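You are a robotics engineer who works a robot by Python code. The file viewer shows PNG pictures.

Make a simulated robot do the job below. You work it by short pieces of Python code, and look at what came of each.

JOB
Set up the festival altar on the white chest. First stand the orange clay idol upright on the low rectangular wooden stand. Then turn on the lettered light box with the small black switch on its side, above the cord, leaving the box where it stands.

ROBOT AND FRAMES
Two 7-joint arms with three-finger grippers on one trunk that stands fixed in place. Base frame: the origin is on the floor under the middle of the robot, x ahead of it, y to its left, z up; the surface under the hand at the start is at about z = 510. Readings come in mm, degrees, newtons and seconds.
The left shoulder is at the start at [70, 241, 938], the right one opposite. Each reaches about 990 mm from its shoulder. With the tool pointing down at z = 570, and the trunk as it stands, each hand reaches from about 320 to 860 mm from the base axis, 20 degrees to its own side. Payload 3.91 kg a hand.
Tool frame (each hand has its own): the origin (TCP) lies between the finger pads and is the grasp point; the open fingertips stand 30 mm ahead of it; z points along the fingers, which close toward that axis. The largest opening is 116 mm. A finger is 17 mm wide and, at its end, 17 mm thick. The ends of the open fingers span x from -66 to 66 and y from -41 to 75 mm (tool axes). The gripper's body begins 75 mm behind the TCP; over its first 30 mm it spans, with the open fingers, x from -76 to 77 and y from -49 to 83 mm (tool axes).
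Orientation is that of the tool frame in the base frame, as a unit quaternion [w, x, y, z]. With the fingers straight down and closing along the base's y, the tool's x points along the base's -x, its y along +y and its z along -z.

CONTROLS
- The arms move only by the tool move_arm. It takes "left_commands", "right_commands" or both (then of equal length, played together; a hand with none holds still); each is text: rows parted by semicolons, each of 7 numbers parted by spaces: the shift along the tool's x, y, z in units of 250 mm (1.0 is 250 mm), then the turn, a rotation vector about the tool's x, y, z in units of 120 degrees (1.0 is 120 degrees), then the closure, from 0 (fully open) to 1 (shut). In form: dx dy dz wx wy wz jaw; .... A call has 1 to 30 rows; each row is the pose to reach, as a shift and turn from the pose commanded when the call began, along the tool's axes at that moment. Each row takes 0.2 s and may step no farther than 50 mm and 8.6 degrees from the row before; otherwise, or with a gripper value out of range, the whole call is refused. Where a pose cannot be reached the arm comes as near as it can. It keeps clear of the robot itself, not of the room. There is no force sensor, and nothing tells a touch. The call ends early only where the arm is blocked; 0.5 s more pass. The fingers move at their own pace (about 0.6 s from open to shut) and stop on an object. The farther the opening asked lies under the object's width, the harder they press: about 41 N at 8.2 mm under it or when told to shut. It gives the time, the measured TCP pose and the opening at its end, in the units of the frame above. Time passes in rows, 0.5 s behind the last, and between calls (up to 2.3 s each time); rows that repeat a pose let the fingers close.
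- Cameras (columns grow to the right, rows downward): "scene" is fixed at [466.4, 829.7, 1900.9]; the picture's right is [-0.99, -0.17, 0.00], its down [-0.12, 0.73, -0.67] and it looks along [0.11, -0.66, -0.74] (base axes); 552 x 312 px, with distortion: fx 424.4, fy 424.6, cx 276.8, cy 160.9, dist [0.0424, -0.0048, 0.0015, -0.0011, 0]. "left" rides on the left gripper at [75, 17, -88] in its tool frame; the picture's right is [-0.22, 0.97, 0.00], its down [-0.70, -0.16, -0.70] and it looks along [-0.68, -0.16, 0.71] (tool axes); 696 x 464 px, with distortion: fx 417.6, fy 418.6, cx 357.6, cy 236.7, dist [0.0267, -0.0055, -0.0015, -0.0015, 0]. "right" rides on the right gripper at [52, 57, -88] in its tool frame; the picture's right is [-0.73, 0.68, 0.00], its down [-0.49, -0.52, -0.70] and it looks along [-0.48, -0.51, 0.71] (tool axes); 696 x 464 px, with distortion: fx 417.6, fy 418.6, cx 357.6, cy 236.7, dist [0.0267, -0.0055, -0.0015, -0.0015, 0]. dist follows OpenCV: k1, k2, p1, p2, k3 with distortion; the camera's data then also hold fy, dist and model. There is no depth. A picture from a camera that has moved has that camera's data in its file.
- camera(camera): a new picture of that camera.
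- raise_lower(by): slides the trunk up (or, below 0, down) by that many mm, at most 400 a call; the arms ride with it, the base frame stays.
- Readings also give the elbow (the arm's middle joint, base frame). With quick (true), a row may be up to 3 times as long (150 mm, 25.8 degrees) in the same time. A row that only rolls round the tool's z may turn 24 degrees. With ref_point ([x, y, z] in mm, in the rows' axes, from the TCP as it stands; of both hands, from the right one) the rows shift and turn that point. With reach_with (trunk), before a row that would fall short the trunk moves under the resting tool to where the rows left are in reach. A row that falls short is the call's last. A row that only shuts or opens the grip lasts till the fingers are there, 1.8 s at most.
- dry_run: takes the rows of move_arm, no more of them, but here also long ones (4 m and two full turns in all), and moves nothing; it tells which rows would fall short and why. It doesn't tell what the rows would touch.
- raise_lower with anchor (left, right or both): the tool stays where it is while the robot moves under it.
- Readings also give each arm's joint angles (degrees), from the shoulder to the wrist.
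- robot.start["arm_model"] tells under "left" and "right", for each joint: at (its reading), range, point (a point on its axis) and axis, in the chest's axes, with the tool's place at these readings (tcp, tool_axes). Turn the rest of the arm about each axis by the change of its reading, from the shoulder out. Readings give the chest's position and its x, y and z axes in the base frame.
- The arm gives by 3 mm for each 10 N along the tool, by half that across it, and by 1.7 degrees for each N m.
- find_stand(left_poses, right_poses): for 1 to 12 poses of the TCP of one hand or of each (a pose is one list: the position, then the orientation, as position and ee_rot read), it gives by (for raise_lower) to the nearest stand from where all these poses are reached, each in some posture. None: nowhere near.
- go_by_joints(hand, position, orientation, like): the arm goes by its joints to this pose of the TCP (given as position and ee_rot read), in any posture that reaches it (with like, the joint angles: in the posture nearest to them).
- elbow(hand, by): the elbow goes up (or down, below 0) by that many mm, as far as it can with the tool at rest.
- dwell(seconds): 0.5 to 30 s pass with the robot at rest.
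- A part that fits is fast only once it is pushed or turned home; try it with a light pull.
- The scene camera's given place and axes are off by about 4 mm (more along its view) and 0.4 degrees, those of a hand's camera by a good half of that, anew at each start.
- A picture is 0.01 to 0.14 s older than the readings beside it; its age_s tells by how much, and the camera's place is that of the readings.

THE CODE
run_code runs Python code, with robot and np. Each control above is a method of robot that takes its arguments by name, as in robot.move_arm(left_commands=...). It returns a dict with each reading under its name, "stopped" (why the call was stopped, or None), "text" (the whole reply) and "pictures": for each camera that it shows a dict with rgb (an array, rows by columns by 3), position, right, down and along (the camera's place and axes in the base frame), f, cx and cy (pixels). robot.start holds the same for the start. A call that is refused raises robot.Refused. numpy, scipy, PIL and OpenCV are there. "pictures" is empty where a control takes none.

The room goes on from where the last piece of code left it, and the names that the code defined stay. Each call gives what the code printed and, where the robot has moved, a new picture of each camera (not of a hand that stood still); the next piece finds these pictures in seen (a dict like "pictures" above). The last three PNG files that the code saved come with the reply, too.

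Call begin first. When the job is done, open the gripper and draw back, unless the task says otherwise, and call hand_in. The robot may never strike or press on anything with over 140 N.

Request:
begin()

```text
The code runs in /workdir/runs/start0.
t: 0.0
left_position: [718.3, 120.5, 868.1]
left_ee_rot: [-0.001, 0.0, 1.0, 0.0]
left_width: 116.2
left_joint angles: [137.4, -4.5, 11.8, 65.7, 19.6, -84.9, 37.9]
left_elbow: [342.3, 204.2, 1186.3]
right_position: [438.6, -361.4, 809.5]
right_ee_rot: [-0.001, 0.001, 1.0, 0.0]
right_width: 116.0
right_joint angles: [170.0, -0.2, -19.3, 127.3, 18.3, -50.3, -9.5]
right_elbow: [166.6, -250.2, 1297.0]
trunk travel left (down, up): [-475.0, 365.0]
chest position: [2.6, -1.1, 937.0]
chest axes: [[1.0, -0.0002, -0.0038], [0.0002, 1.0, 0.0007], [0.0038, -0.0007, 1.0]]
at 0 s; pictures: scene, right, left
```

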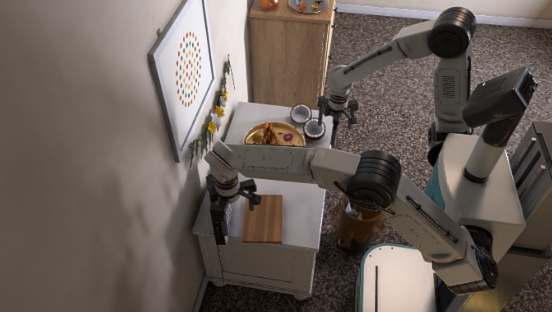

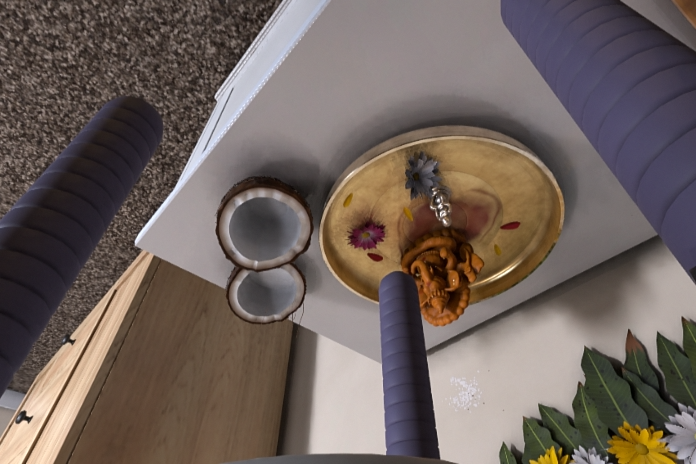

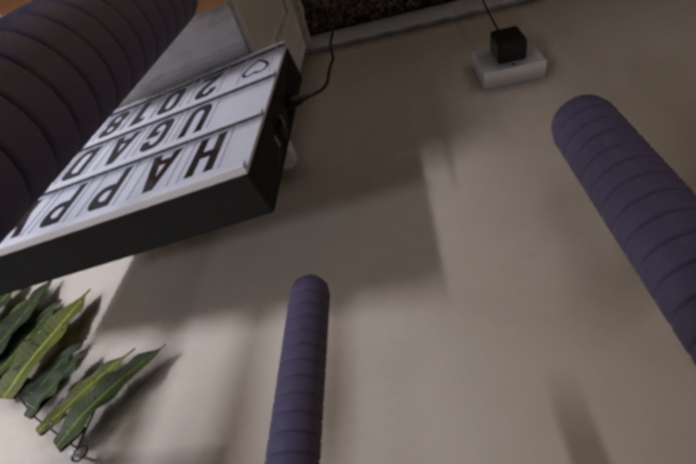

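```python
import json, cv2, os
from PIL import Image
print(robot.start.keys())
for k,v in robot.start.items():
    if k!='pictures': print(k, v)
for k,p in robot.start['pictures'].items():
    print(k,{a:b for a,b in p.items() if a!='rgb'})
def save(img,name,s=1,box=None):
    im=Image.fromarray(img)
    if box: im=im.crop(box)
    im=im.resize((int(im.width*s),int(im.height*s)),Image.LANCZOS); im.save(name)
save(robot.start['pictures']['scene']['rgb'],'a.png',4,(140,60,420,312))
save(robot.start['pictures']['right']['rgb'],'b.png',3,(300,110,600,350))
save(robot.start['pictures']['left']['rgb'],'c.png',3,(0,0,400,320))
print(os.listdir('.'))
```

```text
dict_keys(['stopped', 'text', 't', 'left_position', 'left_ee_rot', 'left_width', 'left_joint angles', 'left_elbow', 'right_position', 'right_ee_rot', 'right_width', 'right_joint angles', 'right_elbow', 'trunk travel left (down, up)', 'chest position', 'chest axes', 'pictures', 'arm_model'])
stopped None
text t: 0.0
left_position: [718.3, 120.5, 868.1]
left_ee_rot: [-0.001, 0.0, 1.0, 0.0]
left_width: 116.2
left_joint angles: [137.4, -4.5, 11.8, 65.7, 19.6, -84.9, 37.9]
left_elbow: [342.3, 204.2, 1186.3]
right_position: [438.6, -361.4, 809.5]
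right_ee_rot: [-0.001, 0.001, 1.0, 0.0]
right_width: 116.0
right_joint angles: [170.0, -0.2, -19.3, 127.3, 18.3, -50.3, -9.5]
right_elbow: [166.6, -250.2, 1297.0]
trunk travel left (down, up): [-475.0, 365.0]
chest position: [2.6, -1.1, 937.0]
chest axes: [[1.0, -0.0002, -0.0038], [0.0002, 1.0, 0.0007], [0.0038, -0.0007, 1.0]]
t 0.0
left_position [718.3, 120.5, 868.1]
left_ee_rot [-0.001, 0.0, 1.0, 0.0]
left_width 116.2
left_joint angles [137.4, -4.5, 11.8, 65.7, 19.6, -84.9, 37.9]
left_elbow [342.3, 204.2, 1186.3]
right_position [438.6, -361.4, 809.5]
right_ee_rot [-0.001, 0.001, 1.0, 0.0]
right_width 116.0
right_joint angles [170.0, -0.2, -19.3, 127.3, 18.3, -50.3, -9.5]
right_elbow [166.6, -250.2, 1297.0]
trunk travel left (down, up) [-475.0, 365.0]
chest position [2.6, -1.1, 937.0]
chest axes [[1.0, -0.0002, -0.0038], [0.0002, 1.0, 0.0007], [0.0038, -0.0007, 1.0]]
arm_model {'left': {'at': [137.36, -4.48, 11.76, 65.72, 19.58, -84.92, 37.88], 'range': [[-66.0, 170.0], [-23.0, 147.0], [-147.0, 147.0], [2.0, 144.0], [-164.0, 164.0], [-164.0, 164.0], [-172.0, 172.0]], 'point': [[66.4, 165.7, 0.5], [66.4, 241.6, 0.5], [141.1, 233.0, 82.2], [338.5, 206.2, 251.0], [464.3, 179.5, 243.2], [709.7, 121.8, 161.0], [710.1, 121.8, 106.0]], 'axis': [[0.0, -1.0, 0.0007], [-0.7383, 0.0004, 0.6745], [-0.6725, 0.0776, -0.736], [0.2021, 0.976, -0.0817], [-0.9255, 0.2176, 0.3099], [-0.5348, -0.6836, 0.4966], [-0.0071, 0.0004, 1.0]], 'slides': [False, False, False, False, False, False, False], 'tcp': [711.3, 121.8, -64.0], 'tool_axes': [[-1.0, -0.0005, -0.0071], [-0.0005, 1.0, -0.0004], [0.0071, -0.0004, -1.0]]}, 'right': {'at': [169.97, -0.19, -19.32, 127.32, 18.29, -50.29, -9.5], 'range': [[-66.0, 170.0], [-23.0, 147.0], [-147.0, 147.0], [2.0, 144.0], [-164.0, 164.0], [-164.0, 164.0], [-172.0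, 172.0]], 'point': [[66.4, -164.5, 0.7], [66.4, -240.4, 0.8], [85.3, -239.9, 110.2], [159.7, -249.7, 360.3], [261.9, -289.2, 292.3], [430.6, -359.6, 100.3], [431.0, -359.7, 45.3]], 'axis': [[0.0, -1.0, 0.0007], [0.9854, -0.0001, -0.1704], [0.1704, 0.0039, 0.9854], [0.3254, 0.9437, -0.06], [0.6364, -0.2655, -0.7242], [-0.1393, -0.855, -0.4995], [0.0071, -0.0019, -1.0]], 'slides': [False, False, False, False, False, False, False], 'tcp': [432.2, -360.1, -124.7], 'tool_axes': [[-1.0, -0.0001, -0.0071], [0.0, 1.0, -0.0019], [0.0071, -0.0019, -1.0]]}}
scene {'position': array([ 466.4,  829.7, 1900.9]), 'right': array([-0.9861, -0.1662,  0.    ]), 'down': array([-0.1233,  0.7315, -0.6706]), 'along': array([ 0.1115, -0.6613, -0.7418]), 'f': 424.4, 'cx': 276.8, 'cy': 160.9, 'fy': 424.6, 'dist': array([ 0.0424, -0.0048,  0.0015, -0.0011,  0.    ]), 'model': 'radial', 'age_s': 0.072}
right {'position': array([ 385.1, -304.9,  895.8]), 'right': array([ 7.326e-01,  6.806e-01, -6.000e-04]), 'down': array([ 0.4869, -0.5235,  0.6991]), 'along': array([ 0.4756, -0.5125, -0.715 ]), 'f': 417.6, 'cx': 357.6, 'cy': 236.7, 'fy': 418.6, 'dist': array([ 0.0267, -0.0055, -0.0015, -0.0015,  0.    ]), 'model': 'radial', 'age_s': 0.045}
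left {'position': array([643.1, 138.7, 956.9]), 'right': array([0.2241, 0.9746, 0.0012]), 'down': array([ 0.696 , -0.1609,  0.6997]), 'along': array([ 0.6821, -0.1559, -0.7145]), 'f': 417.6, 'cx': 357.6, 'cy': 236.7, 'fy': 418.6, 'dist': array([ 0.0267, -0.0055, -0.0015, -0.0015,  0.    ]), 'model': 'radial', 'age_s': 0.031}
['now.json', '.link', '.new', 'a.png', '.mark', 'c.png', '.shown', 'printed.txt', 'pics', 'b.png']
at 0 s; pictures: a.png, b.png, c.png
```

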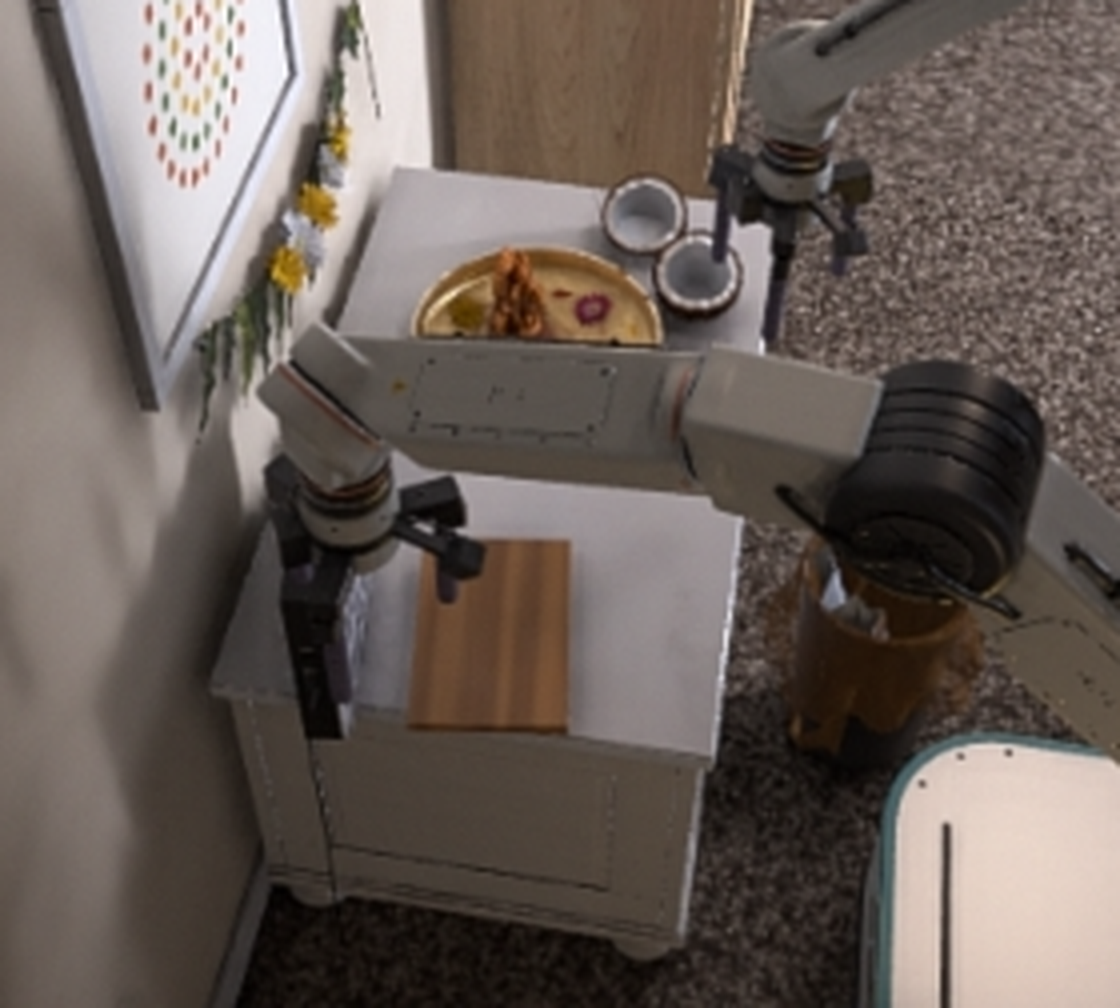

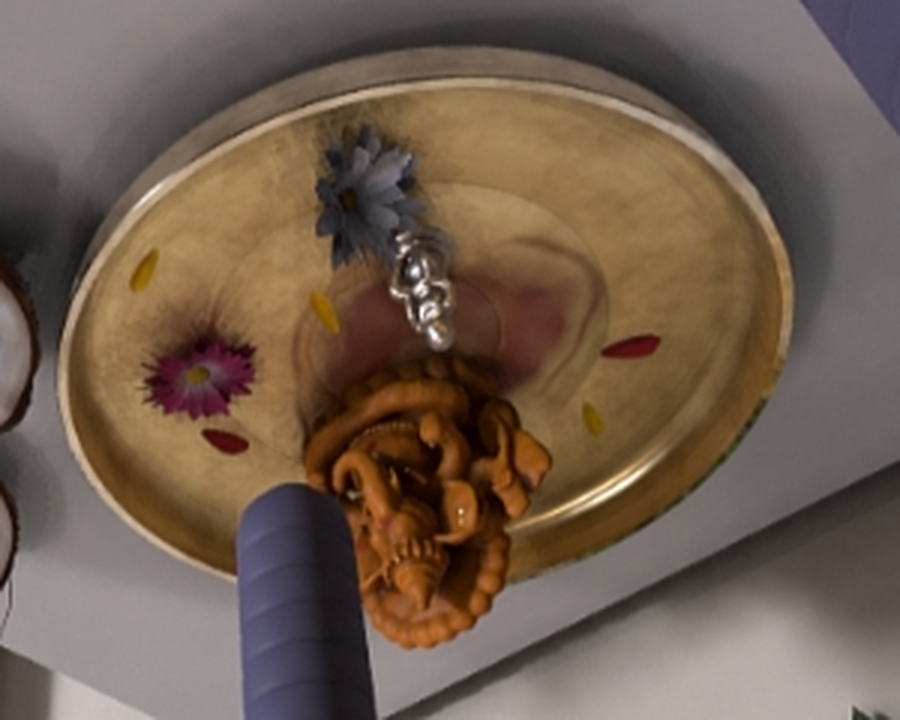

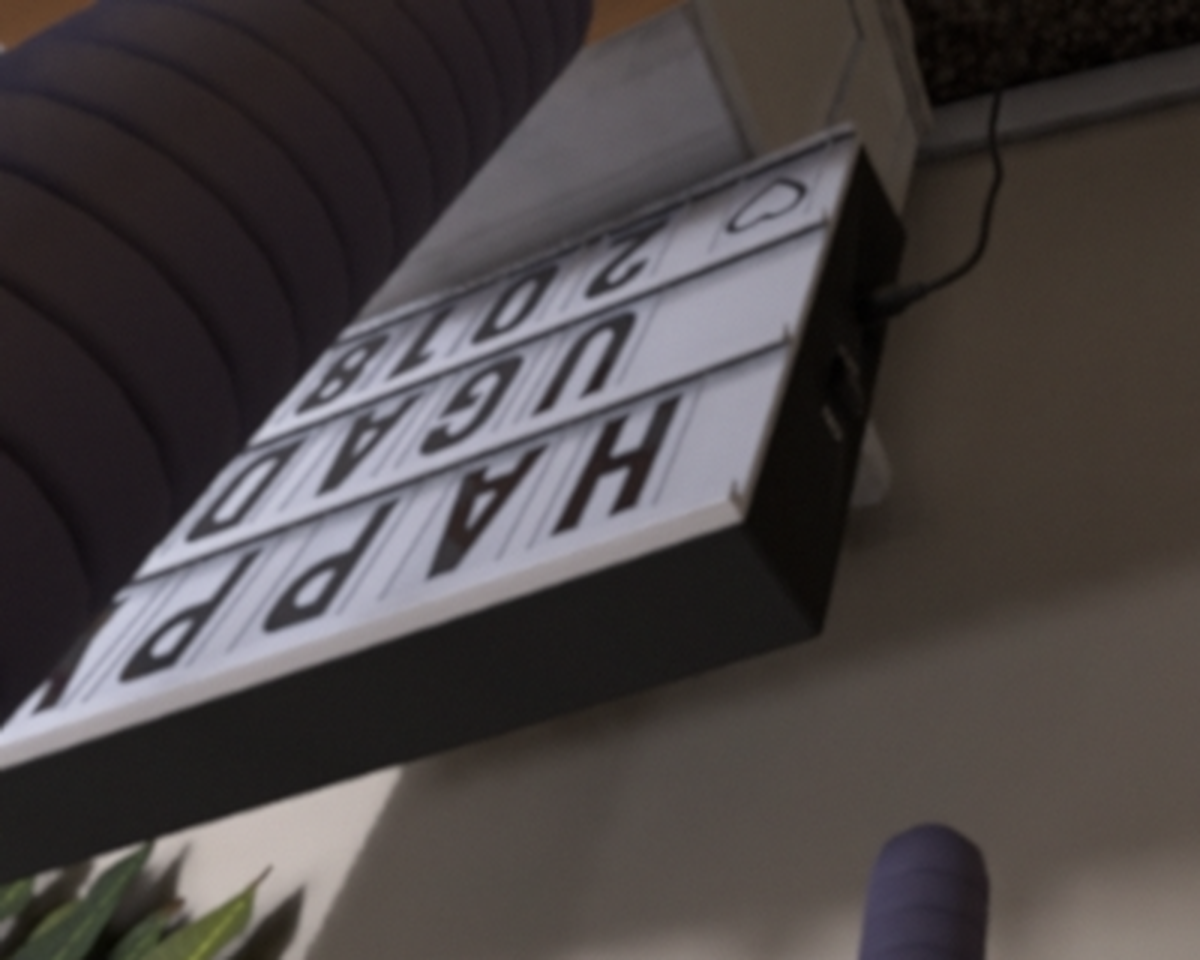

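```python
from scipy.spatial.transform import Rotation as Rot
np.set_printoptions(precision=1,suppress=True)
def KD(p): return np.array([[p['f'],0,p['cx']],[0,p.get('fy',p['f']),p['cy']],[0,0,1.]]),np.array(p['dist'],float)
def ray(p,uv):
    K,D=KD(p)
    n=cv2.undistortPoints(np.array([[uv]],float),K,D)[0,0]
    d=n[0]*np.array(p['right'])+n[1]*np.array(p['down'])+np.array(p['along'])
    return np.array(p['position'],float),d/np.linalg.norm(d)
def onp(p,uv,val,ax=2):
    o,d=ray(p,uv); return o+d*(val-o[ax])/d[ax]
def proj(p,X):
    X=np.atleast_2d(np.array(X,float))-p['position']
    Xc=np.stack([X@p['right'],X@p['down'],X@p['along']],1)
    K,D=KD(p)
    return cv2.projectPoints(Xc,np.zeros(3),np.zeros(3),K,D)[0][:,0]
def tri(*obs):
    A=np.zeros((3,3));b=np.zeros(3);rs=[]
    for p,uv in obs:
        o,d=ray(p,uv);M=np.eye(3)-np.outer(d,d);A+=M;b+=M@o;rs.append((o,M))
    X=np.linalg.solve(A,b)
    return X,[round(float(np.linalg.norm(M@(X-o))),1) for o,M in rs]
S0=robot.start['pictures']
sc=S0['scene']
def s4(u,v): return (140+u/4,60+v/4)
print('chest corners',[onp(sc,s4(*q),510) for q in [(397,168),(213,688),(713,757),(770,205)]])
print('stand',[onp(sc,s4(*q),535) for q in [(410,724),(568,728),(570,541),(430,540)]])
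print('plate',[onp(sc,s4(*q),530) for q in [(412,330),(662,330),(545,247)]])
print('idol top',tri((sc,s4(510,252)),(S0['right'],(441,312))))
r=S0['right']
print('chest corner',tri((sc,s4(770,205)),(r,(135,243))))
print('coconut',tri((sc,s4(698,272)),(r,(264,228))))
print('flower',tri((sc,s4(592,309)),(r,(366,235))))
print('idol base',[onp(r,q,515) for q in [(402,265),(440,228),(465,240)]])
print('silver',onp(r,(438,195),515), 'flower',onp(r,(418,176),520))
l=S0['left']
print('box',tri((sc,s4(345,738)),(l,(285,43))), tri((sc,s4(307,738)),(l,(301,78))))
print('box',tri((sc,s4(283,600)),(l,(273,210))), tri((sc,s4(330,600)),(l,(248,172))))
```

```text
chest corners [array([ 928.9, -773.8,  510. ]), array([929.6,   4. , 510. ]), array([450.3,  -0.4, 510. ]), array([ 459.2, -781.8,  510. ])]
stand [array([730.4,  26.6, 535. ]), array([585.6,   6.7, 535. ]), array([ 617.9, -207.4,  535. ]), array([ 757.6, -185.2,  535. ])]
plate [array([ 842.1, -477.8,  530. ]), array([ 562.9, -524.9,  530. ]), array([ 716.7, -639.1,  530. ])]
idol top (array([ 739.6, -541.6,  603.7]), [2.7, 2.7])
chest corner (array([ 456.3, -932.2,  387.2]), [5.8, 5.8])
coconut (array([ 533.6, -626.6,  533.3]), [2.6, 2.6])
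flower (array([ 650.4, -574.2,  503.4]), [1.9, 1.9])
idol base [array([ 719.5, -576.1,  515. ]), array([ 703.5, -496.7,  515. ]), array([ 743.5, -488.3,  515. ])]
silver [ 660.8 -464.8  515. ] flower [ 620.3 -460.7  520. ]
box (array([794.2,  23.9, 485.4]), [3.4, 3.4]) (array([832.1,  29.1, 485.4]), [1.2, 1.2])
box (array([828.7,  32.1, 717.6]), [1.3, 1.3]) (array([787.1,  31.6, 726.2]), [1.1, 1.1])
at 0 s; pictures: none, as the robot has not moved
```

```python
def q2R(q): return Rot.from_quat([q[1],q[2],q[3],q[0]])
def R2q(R):
    q=R.as_quat(); return [float(q[3]),float(q[0]),float(q[1]),float(q[2])]
state={'last':robot.start}
cmd={h:[np.array(robot.start[h+'_position'],float),q2R(robot.start[h+'_ee_rot']),0.0] for h in ('left','right')}
DOWN=q2R([0,0,1,0])
def Rz(a): return Rot.from_euler('z',a,degrees=True)
def Rx(a): return Rot.from_euler('x',a,degrees=True)
def Ry(a): return Rot.from_euler('y',a,degrees=True)
def meas(h): r=state['last']; return np.array(r[h+'_position'],float),q2R(r[h+'_ee_rot'])
def sync(h): cmd[h][0],cmd[h][1]=meas(h)
def rowfor(h,p,R,j):
    p0,R0,_=cmd[h]
    d=R0.inv().apply(p-p0)/250; w=np.degrees((R0.inv()*R).as_rotvec())/120
    return ' '.join('%.5f'%v for v in [*d,*w,j])
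def path(h,p=None,R=None,j=None,step=30,astep=7,n=None):
    p0,R0,j0=cmd[h]
    p=p0 if p is None else np.array(p,float); R=R0 if R is None else R; j=j0 if j is None else j
    w=(R0.inv()*R).as_rotvec()
    if n is None: n=max(1,int(np.ceil(np.linalg.norm(p-p0)/step)),int(np.ceil(np.degrees(np.linalg.norm(w))/astep)))
    return [(p0+(p-p0)*k/n,R0*Rot.from_rotvec(w*k/n),j0+(j-j0)*k/n) for k in range(1,n+1)]
def rep(h,r):
    p,R=meas(h)
    print(h,'pos',p,'err',p-cmd[h][0],'rerr',np.degrees((R*cmd[h][1].inv()).as_rotvec()),'w',r[h+'_width'],'J',r[h+'_joint angles'],'elb',r[h+'_elbow'],'stopped',r['stopped'])
def play(h,poses,quiet=False,**kw):
    for i in range(0,len(poses),30):
        ch=poses[i:i+30]
        r=robot.move_arm(**{h+'_commands':'; '.join(rowfor(h,*q) for q in ch)},**kw)
        state['last']=r
        cmd[h]=[np.array(ch[-1][0]),ch[-1][1],ch[-1][2]]
        if not quiet or r['stopped']: rep(h,r)
        p,R=meas(h)
        if r['stopped'] or np.linalg.norm(p-cmd[h][0])>12:
            print(r['text']); sync(h); raise RuntimeError('stopped/short')
    return r
def mv(h,p=None,R=None,j=None,step=30,astep=7,n=None,quiet=False,**kw):
    return play(h,path(h,p,R,j,step,astep,n),quiet,**kw)
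def dry(h,*targets):
    rows=[rowfor(h,np.array(p,float),R,cmd[h][2]) for p,R in targets]
    r=robot.dry_run(**{h+'_commands':'; '.join(rows)}); print(r['text']); return r
def cam(c): return robot.camera(camera=c)['pictures'][c]
dry('right',([560,-520,780],Rz(45)*DOWN))
dry('left',([620,200,868],Rz(-20)*DOWN))
```

```text
every row is in reach
every row is in reach
at 0 s; pictures: scene
```

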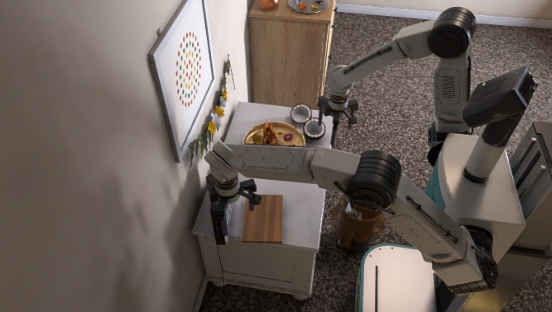

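```python
mv('left',[560,200,850],Rz(-45)*DOWN)
mv('right',[560,-520,760],Rz(45)*DOWN)
```

```text
left pos [558.1 200.8 852.3] err [-1.9  0.8  2.3] rerr [-0.2 -0.3 -0. ] w 116.2 J [158.8, 13.6, 15.3, 106.8, -3.1, -66.7, -4.8] elb [226.9, 320.1, 1262.9] stopped None
right pos [ 559.  -519.3  760.6] err [-1.   0.7  0.6] rerr [-0.1 -0.3  0.2] w 116.0 J [151.8, 26.1, -17.7, 95.3, -1.5, -58.2, -47.0] elb [252.9, -412.4, 1211.3] stopped None
at 5 s; pictures: scene, right, left
```

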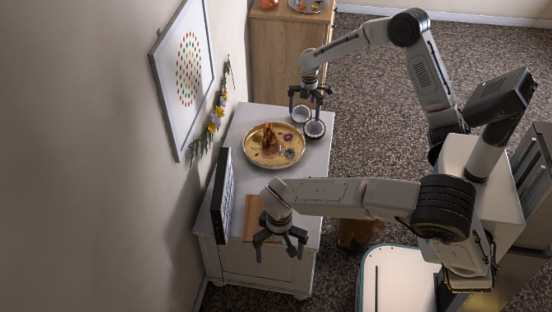

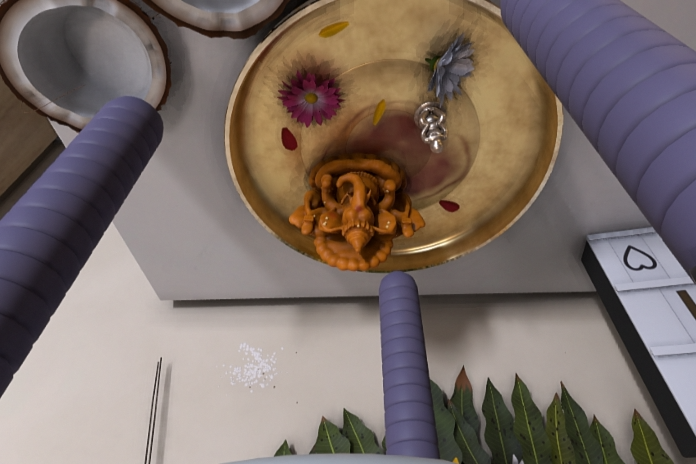

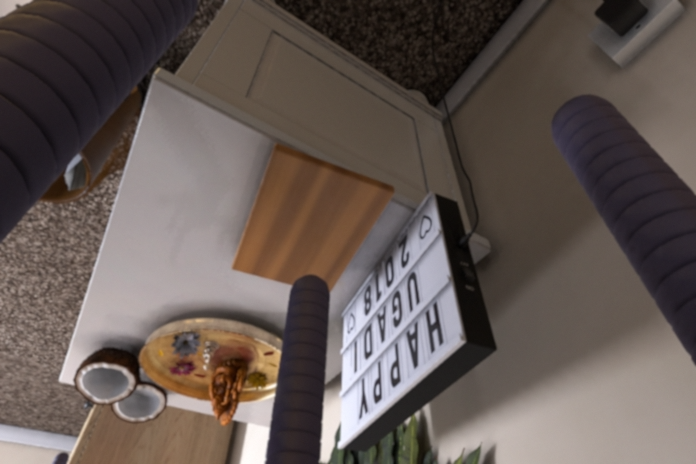

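```python
S1=dict(seen)
def crop(p,name,box,s=4,gamma=1.0,grid=20):
    from PIL import ImageDraw
    img=p['rgb']
    if gamma!=1: img=(255*(img/255.)**gamma).astype(np.uint8)
    im=Image.fromarray(img).crop(box); im=im.resize((im.width*s,im.height*s),Image.BICUBIC)
    d=ImageDraw.Draw(im)
    if grid:
        for u in range((box[0]//grid+1)*grid,box[2],grid):
            x=(u-box[0]+.5)*s; d.line([(x,0),(x,8)],fill=(0,255,0)); d.text((x+2,8),str(u),fill=(0,255,0))
        for v in range((box[1]//grid+1)*grid,box[3],grid):
            y=(v-box[1]+.5)*s; d.line([(0,y),(8,y)],fill=(0,255,0)); d.text((10,y-4),str(v),fill=(0,255,0))
    im.save(name); return im
crop(S1['right'],'a.png',(270,90,470,290),5)
crop(S1['left'],'b.png',(130,130,510,464),3)
crop(S1['scene'],'c.png',(185,95,345,265),6)
```

```text
at 5 s; pictures: a.png, b.png, c.png
```

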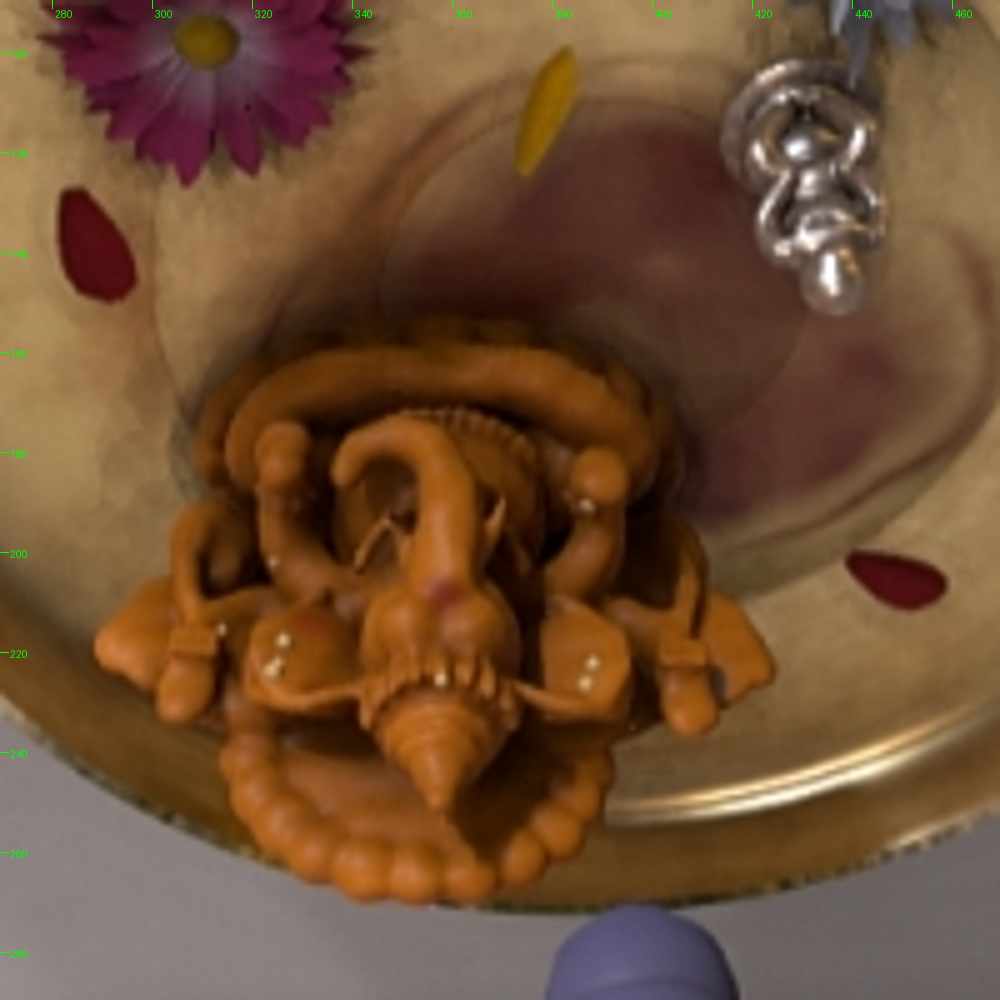

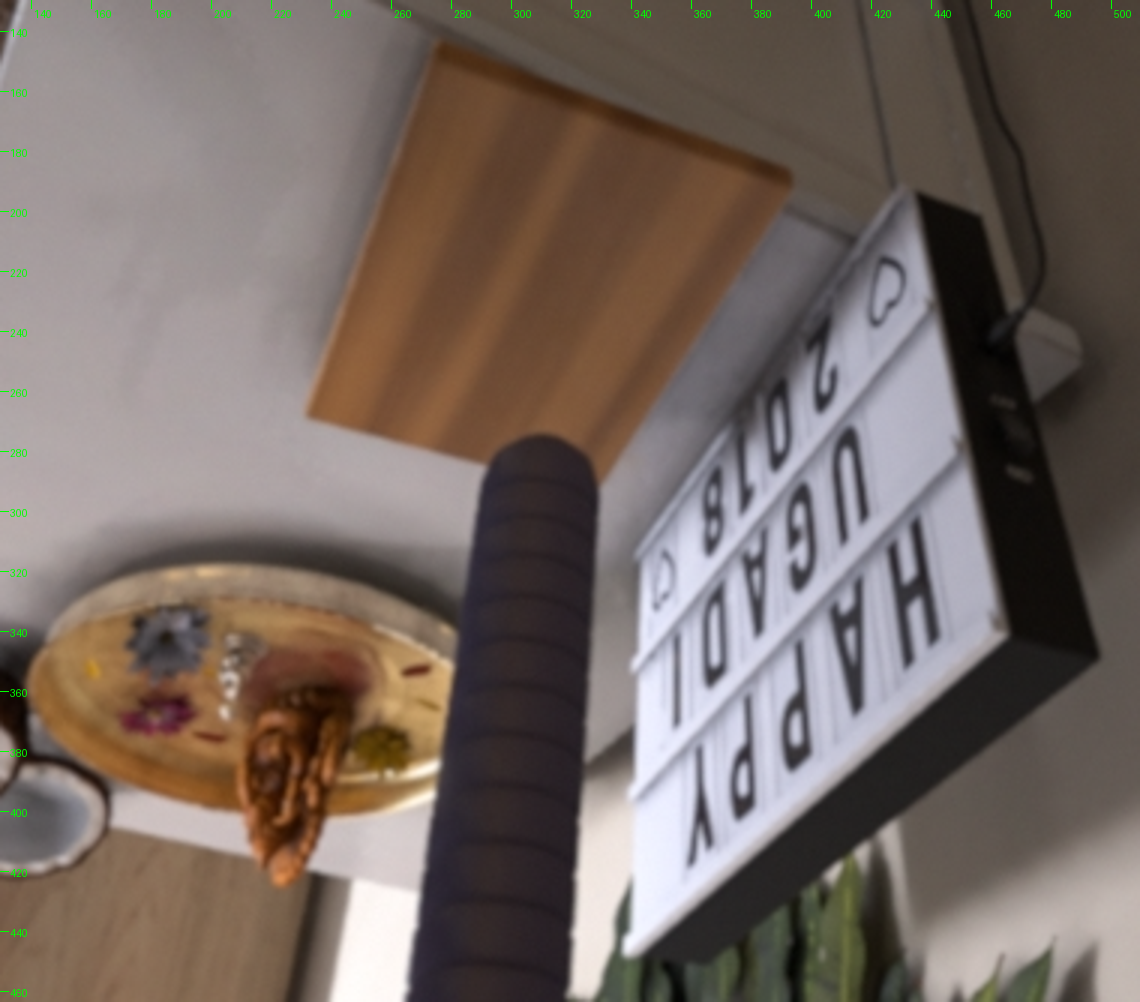

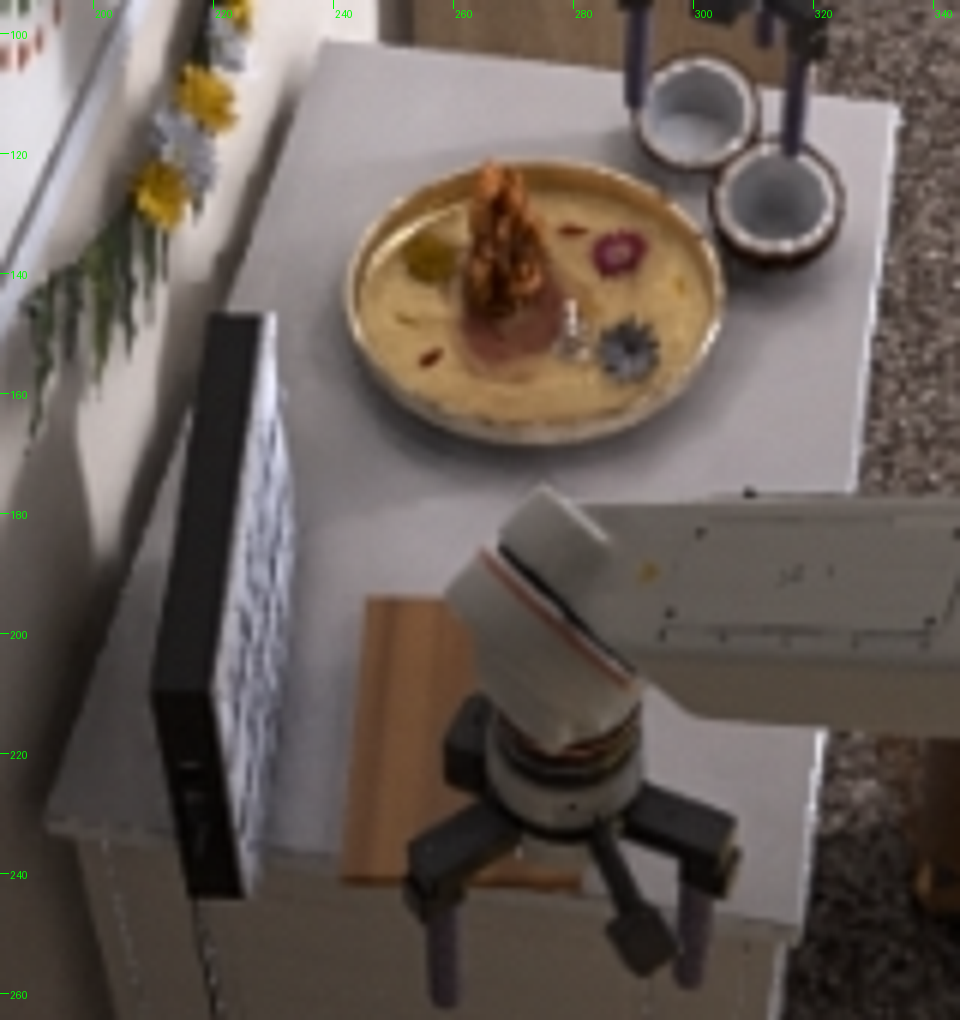

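```python
r0,r1,l1,sc=S0['right'],S1['right'],S1['left'],S1['scene']
print('crown',tri((r0,(440.7,311.7)),(r1,(357.5,251))))
print('tip +y',tri((r0,(483,264)),(r1,(424,222))))
print('pink flower',tri((r0,(366,235)),(r1,(310.5,97.5))))
print('red petal',tri((r0,(510.5,225.5)),(r1,(449,205))),tri((r0,(375,257)),(r1,(288.5,138))))
print('silver top',tri((r0,(446,222)),(r1,(436,146))))
print('stand',[tri((l1,a),(sc,b)) for a,b in [((393.5,191),(241.5,241)),((232,267),(282,195)),((275,149),(282,241.5))]])
print('box',[tri((l1,a),(sc,b)) for a,b in [((496,348),(210,209.5)),((464,342),(220,209.5)),((338,447),(230,147)),((435,193),(225,244)),((456,201),(216,244))]])
mv('right',[690,-400,740],Rz(-40)*DOWN)
```

```text
crown (array([ 716. , -523.7,  622.7]), [1.9, 1.9])
tip +y (array([ 728.5, -466.4,  580.3]), [0.5, 0.5])
pink flower (array([ 636.6, -558.9,  528.6]), [1.5, 1.5])
red petal (array([ 759.1, -432.3,  521.9]), [1.3, 1.3]) (array([ 675.6, -582.9,  524.2]), [1.2, 1.2])
silver top (array([ 660.7, -461.1,  566. ]), [1.5, 1.5])
stand [(array([739.6,   6.4, 506.9]), [3.8, 3.8]), (array([ 611. , -196.4,  553.6]), [7.3, 7.3]), (array([584.3, -11.8, 515.3]), [5.2, 5.2])]
box [(array([829.2,  31.6, 722.1]), [2.9, 2.9]), (array([795.4,  24.5, 721.9]), [4.3, 4.3]), (array([ 826. , -260.6,  730.1]), [7.1, 7.1]), (array([804.1,  16.5, 481.2]), [2.0, 2.0]), (array([837.9,  22. , 482. ]), [2.5, 2.5])]
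right pos [ 690.3 -398.5  741.4] err [0.3 1.5 1.4] rerr [-0.2  0.1  0.1] w 116.0 J [131.2, 2.7, -19.4, 76.8, 33.2, -66.1, 34.4] elb [366.1, -269.7, 1158.3] stopped None
at 8 s; pictures: scene, right
```

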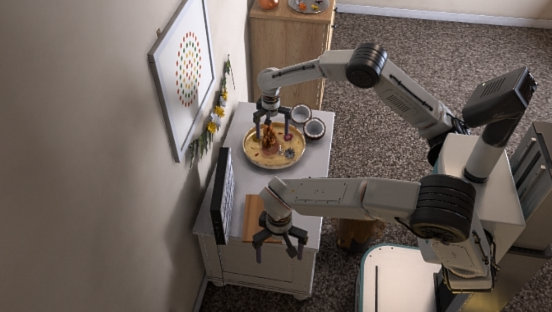

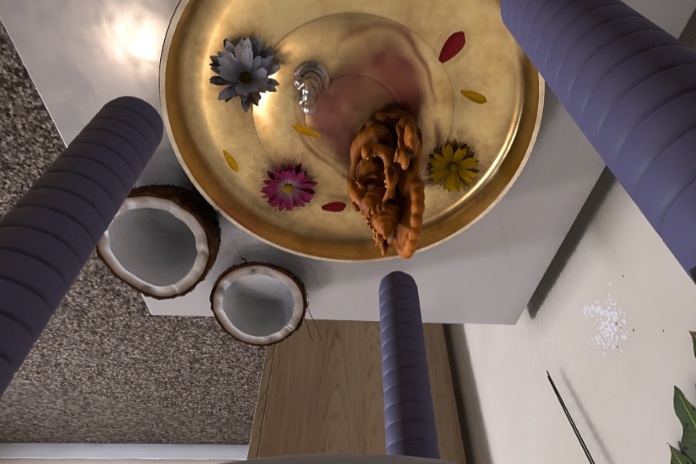

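```python
S2=dict(seen); r2=S2['right']
crop(r2,'a.png',(290,85,490,285),5,gamma=0.7)
mv('right',[680,-520,740],Rz(45)*DOWN)
r3=cam('right')
crop(r3,'b.png',(240,0,480,200),4,gamma=0.7)
```

```text
right pos [ 678.3 -519.7  740.6] err [-1.7  0.3  0.6] rerr [ 0.1 -0.1  0.2] w 116.0 J [131.6, 24.9, -8.0, 67.9, 8.1, -70.5, -44.1] elb [342.6, -400.9, 1134.9] stopped None
at 11 s; pictures: scene, right, a.png, b.png
```

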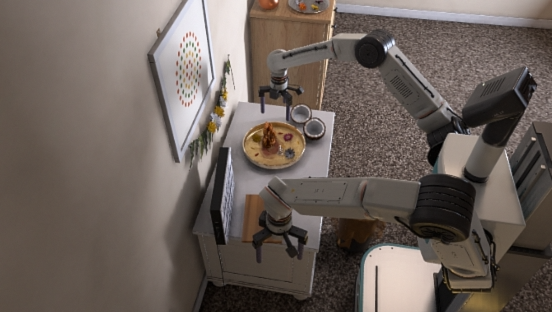

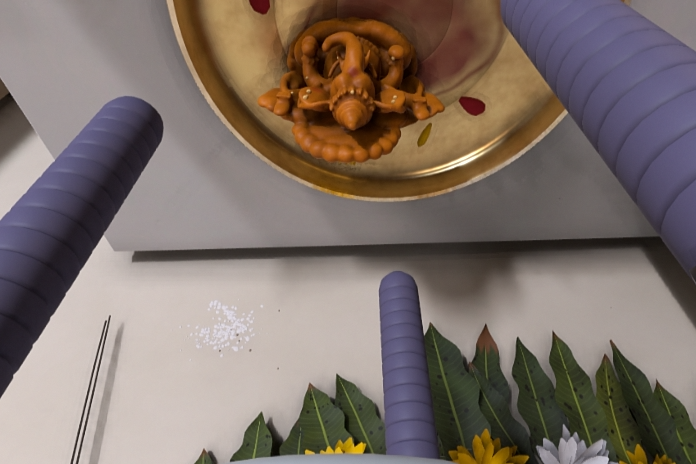

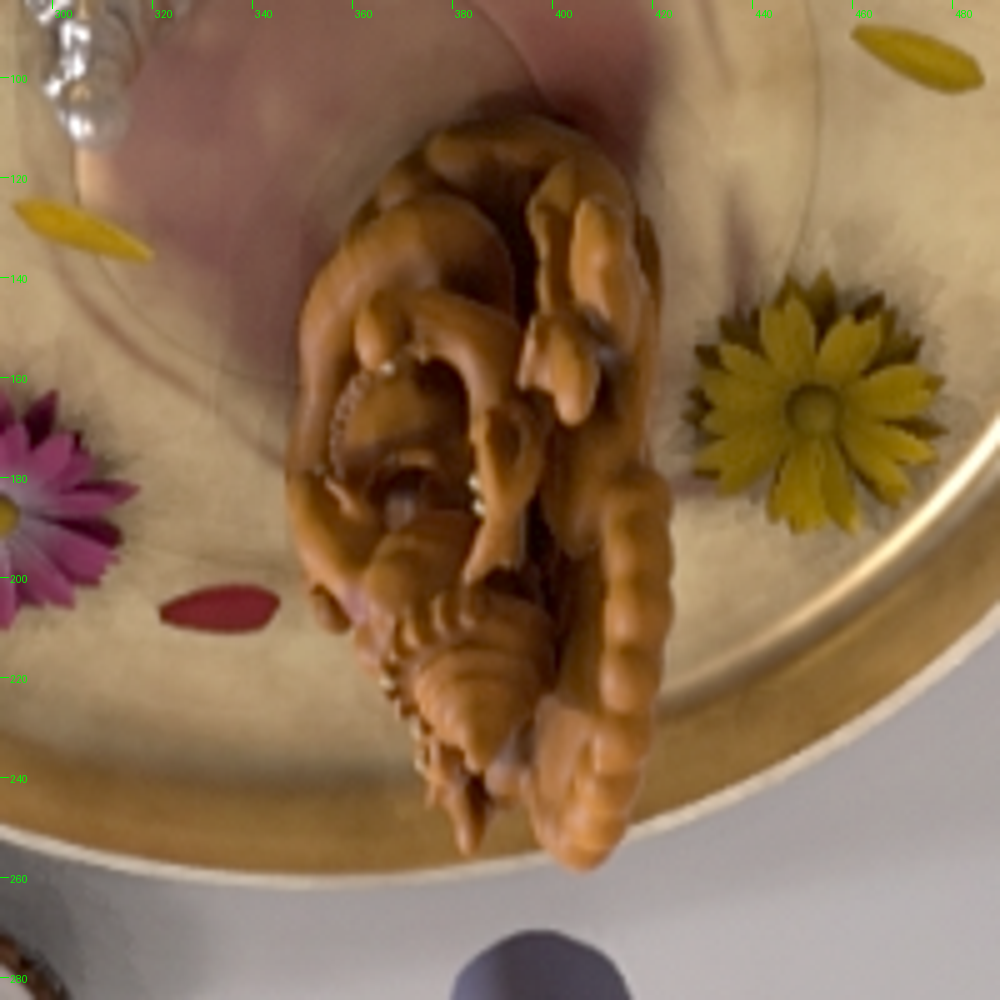

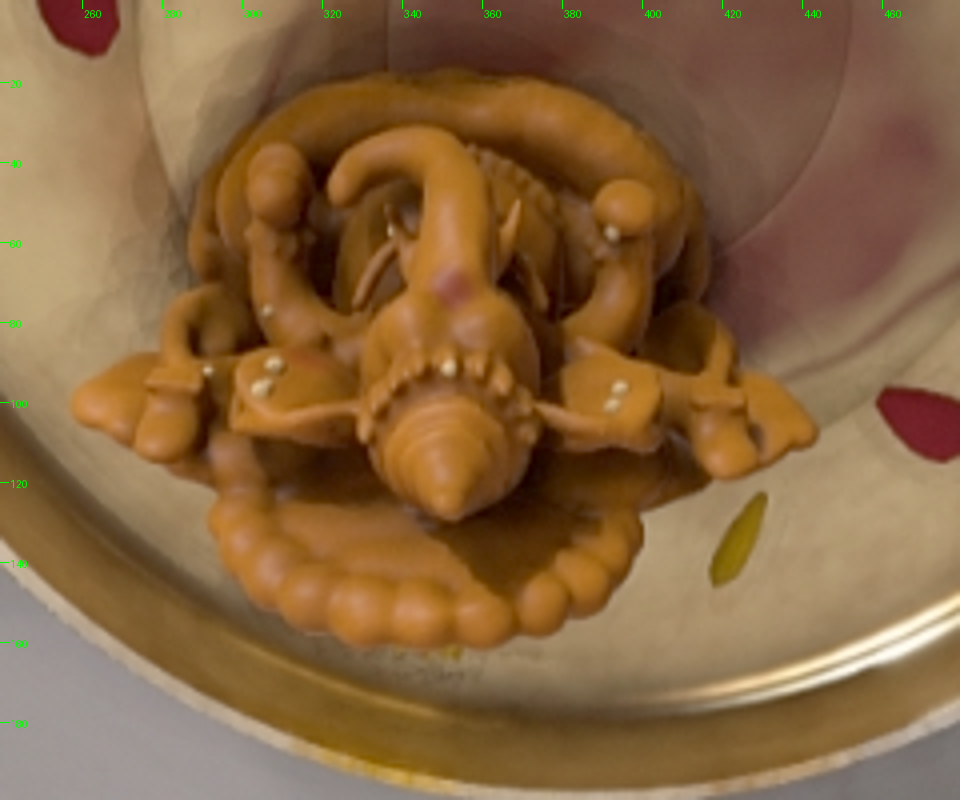

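```python
pts={
'crown':[(r0,(440.7,311.7)),(r1,(357.5,251)),(r2,(386.5,237)),(r3,(351.5,128))],
'tip+y':[(r0,(483,264)),(r1,(424,222)),(r2,(410,131)),(r3,(443,107))],
'tip-y':[(r1,(289,219)),(r3,(258,100)),(r2,(382,243))],
'hand+y':[(r1,(389.5,185)),(r2,(366,150)),(r3,(395.5,51)),(r0,(443.5,253))],
'hand-y':[(r1,(326,179)),(r2,(355,205)),(r3,(308.5,43))],
'knob+y':[(r1,(407.5,231)),(r2,(404,163)),(r3,(421.5,112))],
'knob-y':[(r1,(306,229)),(r2,(383.5,251)),(r3,(280.5,108))],
'tilak':[(r1,(358,208)),(r2,(360,206)),(r3,(352.5,71))],
'trunktip':[(r1,(338.5,183)),(r2,(358.5,185)),(r3,(324.5,47))],
'halo top':[(r1,(353,264)),(r2,(408,240)),(r3,(344,154))],
'halo+y':[(r1,(387,243)),(r2,(417,187)),(r3,(393,133))],
'pink':[(r0,(366,235)),(r1,(310.5,97.5)),(r2,(288,187))],
'red1':[(r0,(510.5,225.5)),(r1,(449,205)),(r2,(452,46)),(r3,(472,105))],
'red2':[(r0,(375,257)),(r1,(288.5,138)),(r2,(333,206))],
'yel petal':[(r0,(497.5,250)),(r2,(473,96)),(r3,(424,134))],
'silver':[(r0,(446,222)),(r1,(436,146)),(r2,(308,108))],
}
for k,v in pts.items(): print(k,tri(*v))
print('yellow fl',onp(r2,(452,166),527))
print('base', [onp(r3,q,530) for q in [(287,60),(416,64),(350,18)]],[onp(r2,q,525) for q in [(393,107),(421,137),(350,150)]])
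```

```text
crown (array([ 716.7, -523.8,  622.7]), [2.3, 1.5, 1.9, 2.6])
tip+y (array([ 728.9, -466.5,  580. ]), [0.5, 0.5, 2.5, 2.7])
tip-y (array([ 722.8, -582.4,  575.3]), [2.7, 2.8, 5.5])
hand+y (array([ 701.5, -496. ,  560.4]), [1.6, 2.6, 2.2, 1.6])
hand-y (array([ 695.5, -549.5,  560. ]), [0.1, 1.8, 1.8])
knob+y (array([ 725.2, -482. ,  594.4]), [0.4, 1.9, 1.6])
knob-y (array([ 719.3, -566.2,  595.7]), [0.1, 1.4, 1.3])
tilak (array([ 698.7, -522.2,  594.1]), [0.6, 2.7, 2.2])
trunktip (array([ 700.6, -538.5,  553.3]), [3.9, 6.6, 3.2])
halo top (array([ 733. , -527.8,  622.7]), [0.6, 3.4, 2.9])
halo+y (array([ 736.4, -499.1,  597.5]), [0.1, 1.9, 1.9])
pink (array([ 635. , -557.6,  530.3]), [1.1, 2.3, 1.6])
red1 (array([ 759. , -432.3,  521.8]), [1.1, 1.5, 2.8, 2.4])
red2 (array([ 674.9, -582.3,  524.4]), [1.1, 1.7, 1.3])
yel petal (array([ 782.9, -467.9,  521.4]), [0.0, 2.3, 2.4])
silver (array([ 658.9, -460.4,  567.5]), [1.2, 2.3, 1.4])
yellow fl [ 776.7 -527.5  527. ]
base [array([ 718.7, -570.3,  530. ]), array([ 724.6, -479.9,  530. ]), array([ 693.3, -524.9,  530. ])] [array([ 719.7, -477. ,  525. ]), array([ 745.8, -501.9,  525. ]), array([ 687.9, -517.7,  525. ])]
at 11 s; pictures: none, as the robot has not moved
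```

```python
from PIL import ImageDraw
def overlay(p,h,name,R=None,extra=None,s=2,gamma=1):
    P,Rr=meas(h); w=state['last'][h+'_width']
    rad=w/2+8.5 if R is None else R
    img=(255*(p['rgb']/255.)**gamma).astype(np.uint8)
    im=Image.fromarray(img).resize((img.shape[1]*s,img.shape[0]*s),Image.BICUBIC); d=ImageDraw.Draw(im)
    for a in (90,210,330):
        for z in (30,21.5,0,-20):
            c=np.array([rad*np.cos(np.radians(a)),rad*np.sin(np.radians(a)),z])
            rr=8.5 if z<25 else 0.5
            ring=[P+Rr.apply(c+rr*np.array([np.cos(t),np.sin(t),0])) for t in np.linspace(0,2*np.pi,25)]
            d.line([tuple((q+.5)*s) for q in proj(p,ring)],fill=(0,255,0))
    if extra is not None:
        for q in proj(p,extra):
            x,y=(q+.5)*s; d.ellipse([x-3,y-3,x+3,y+3],outline=(255,0,0))
    im.save(name)
overlay(cam('right'),'right','a.png')
mv('right',j=0.45,n=4)
overlay(cam('right'),'right','b.png')
crop(cam('scene'),'c.png',(235,40,335,180),6)
```

```text
right pos [ 678.7 -519.8  741. ] err [-1.3  0.2  1. ] rerr [-0.2 -0.1  0. ] w 64.0 J [131.6, 24.8, -8.1, 68.0, 8.0, -70.3, -44.1] elb [341.4, -399.0, 1135.0] stopped None
at 13 s; pictures: scene, right, a.png, b.png, c.png
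```

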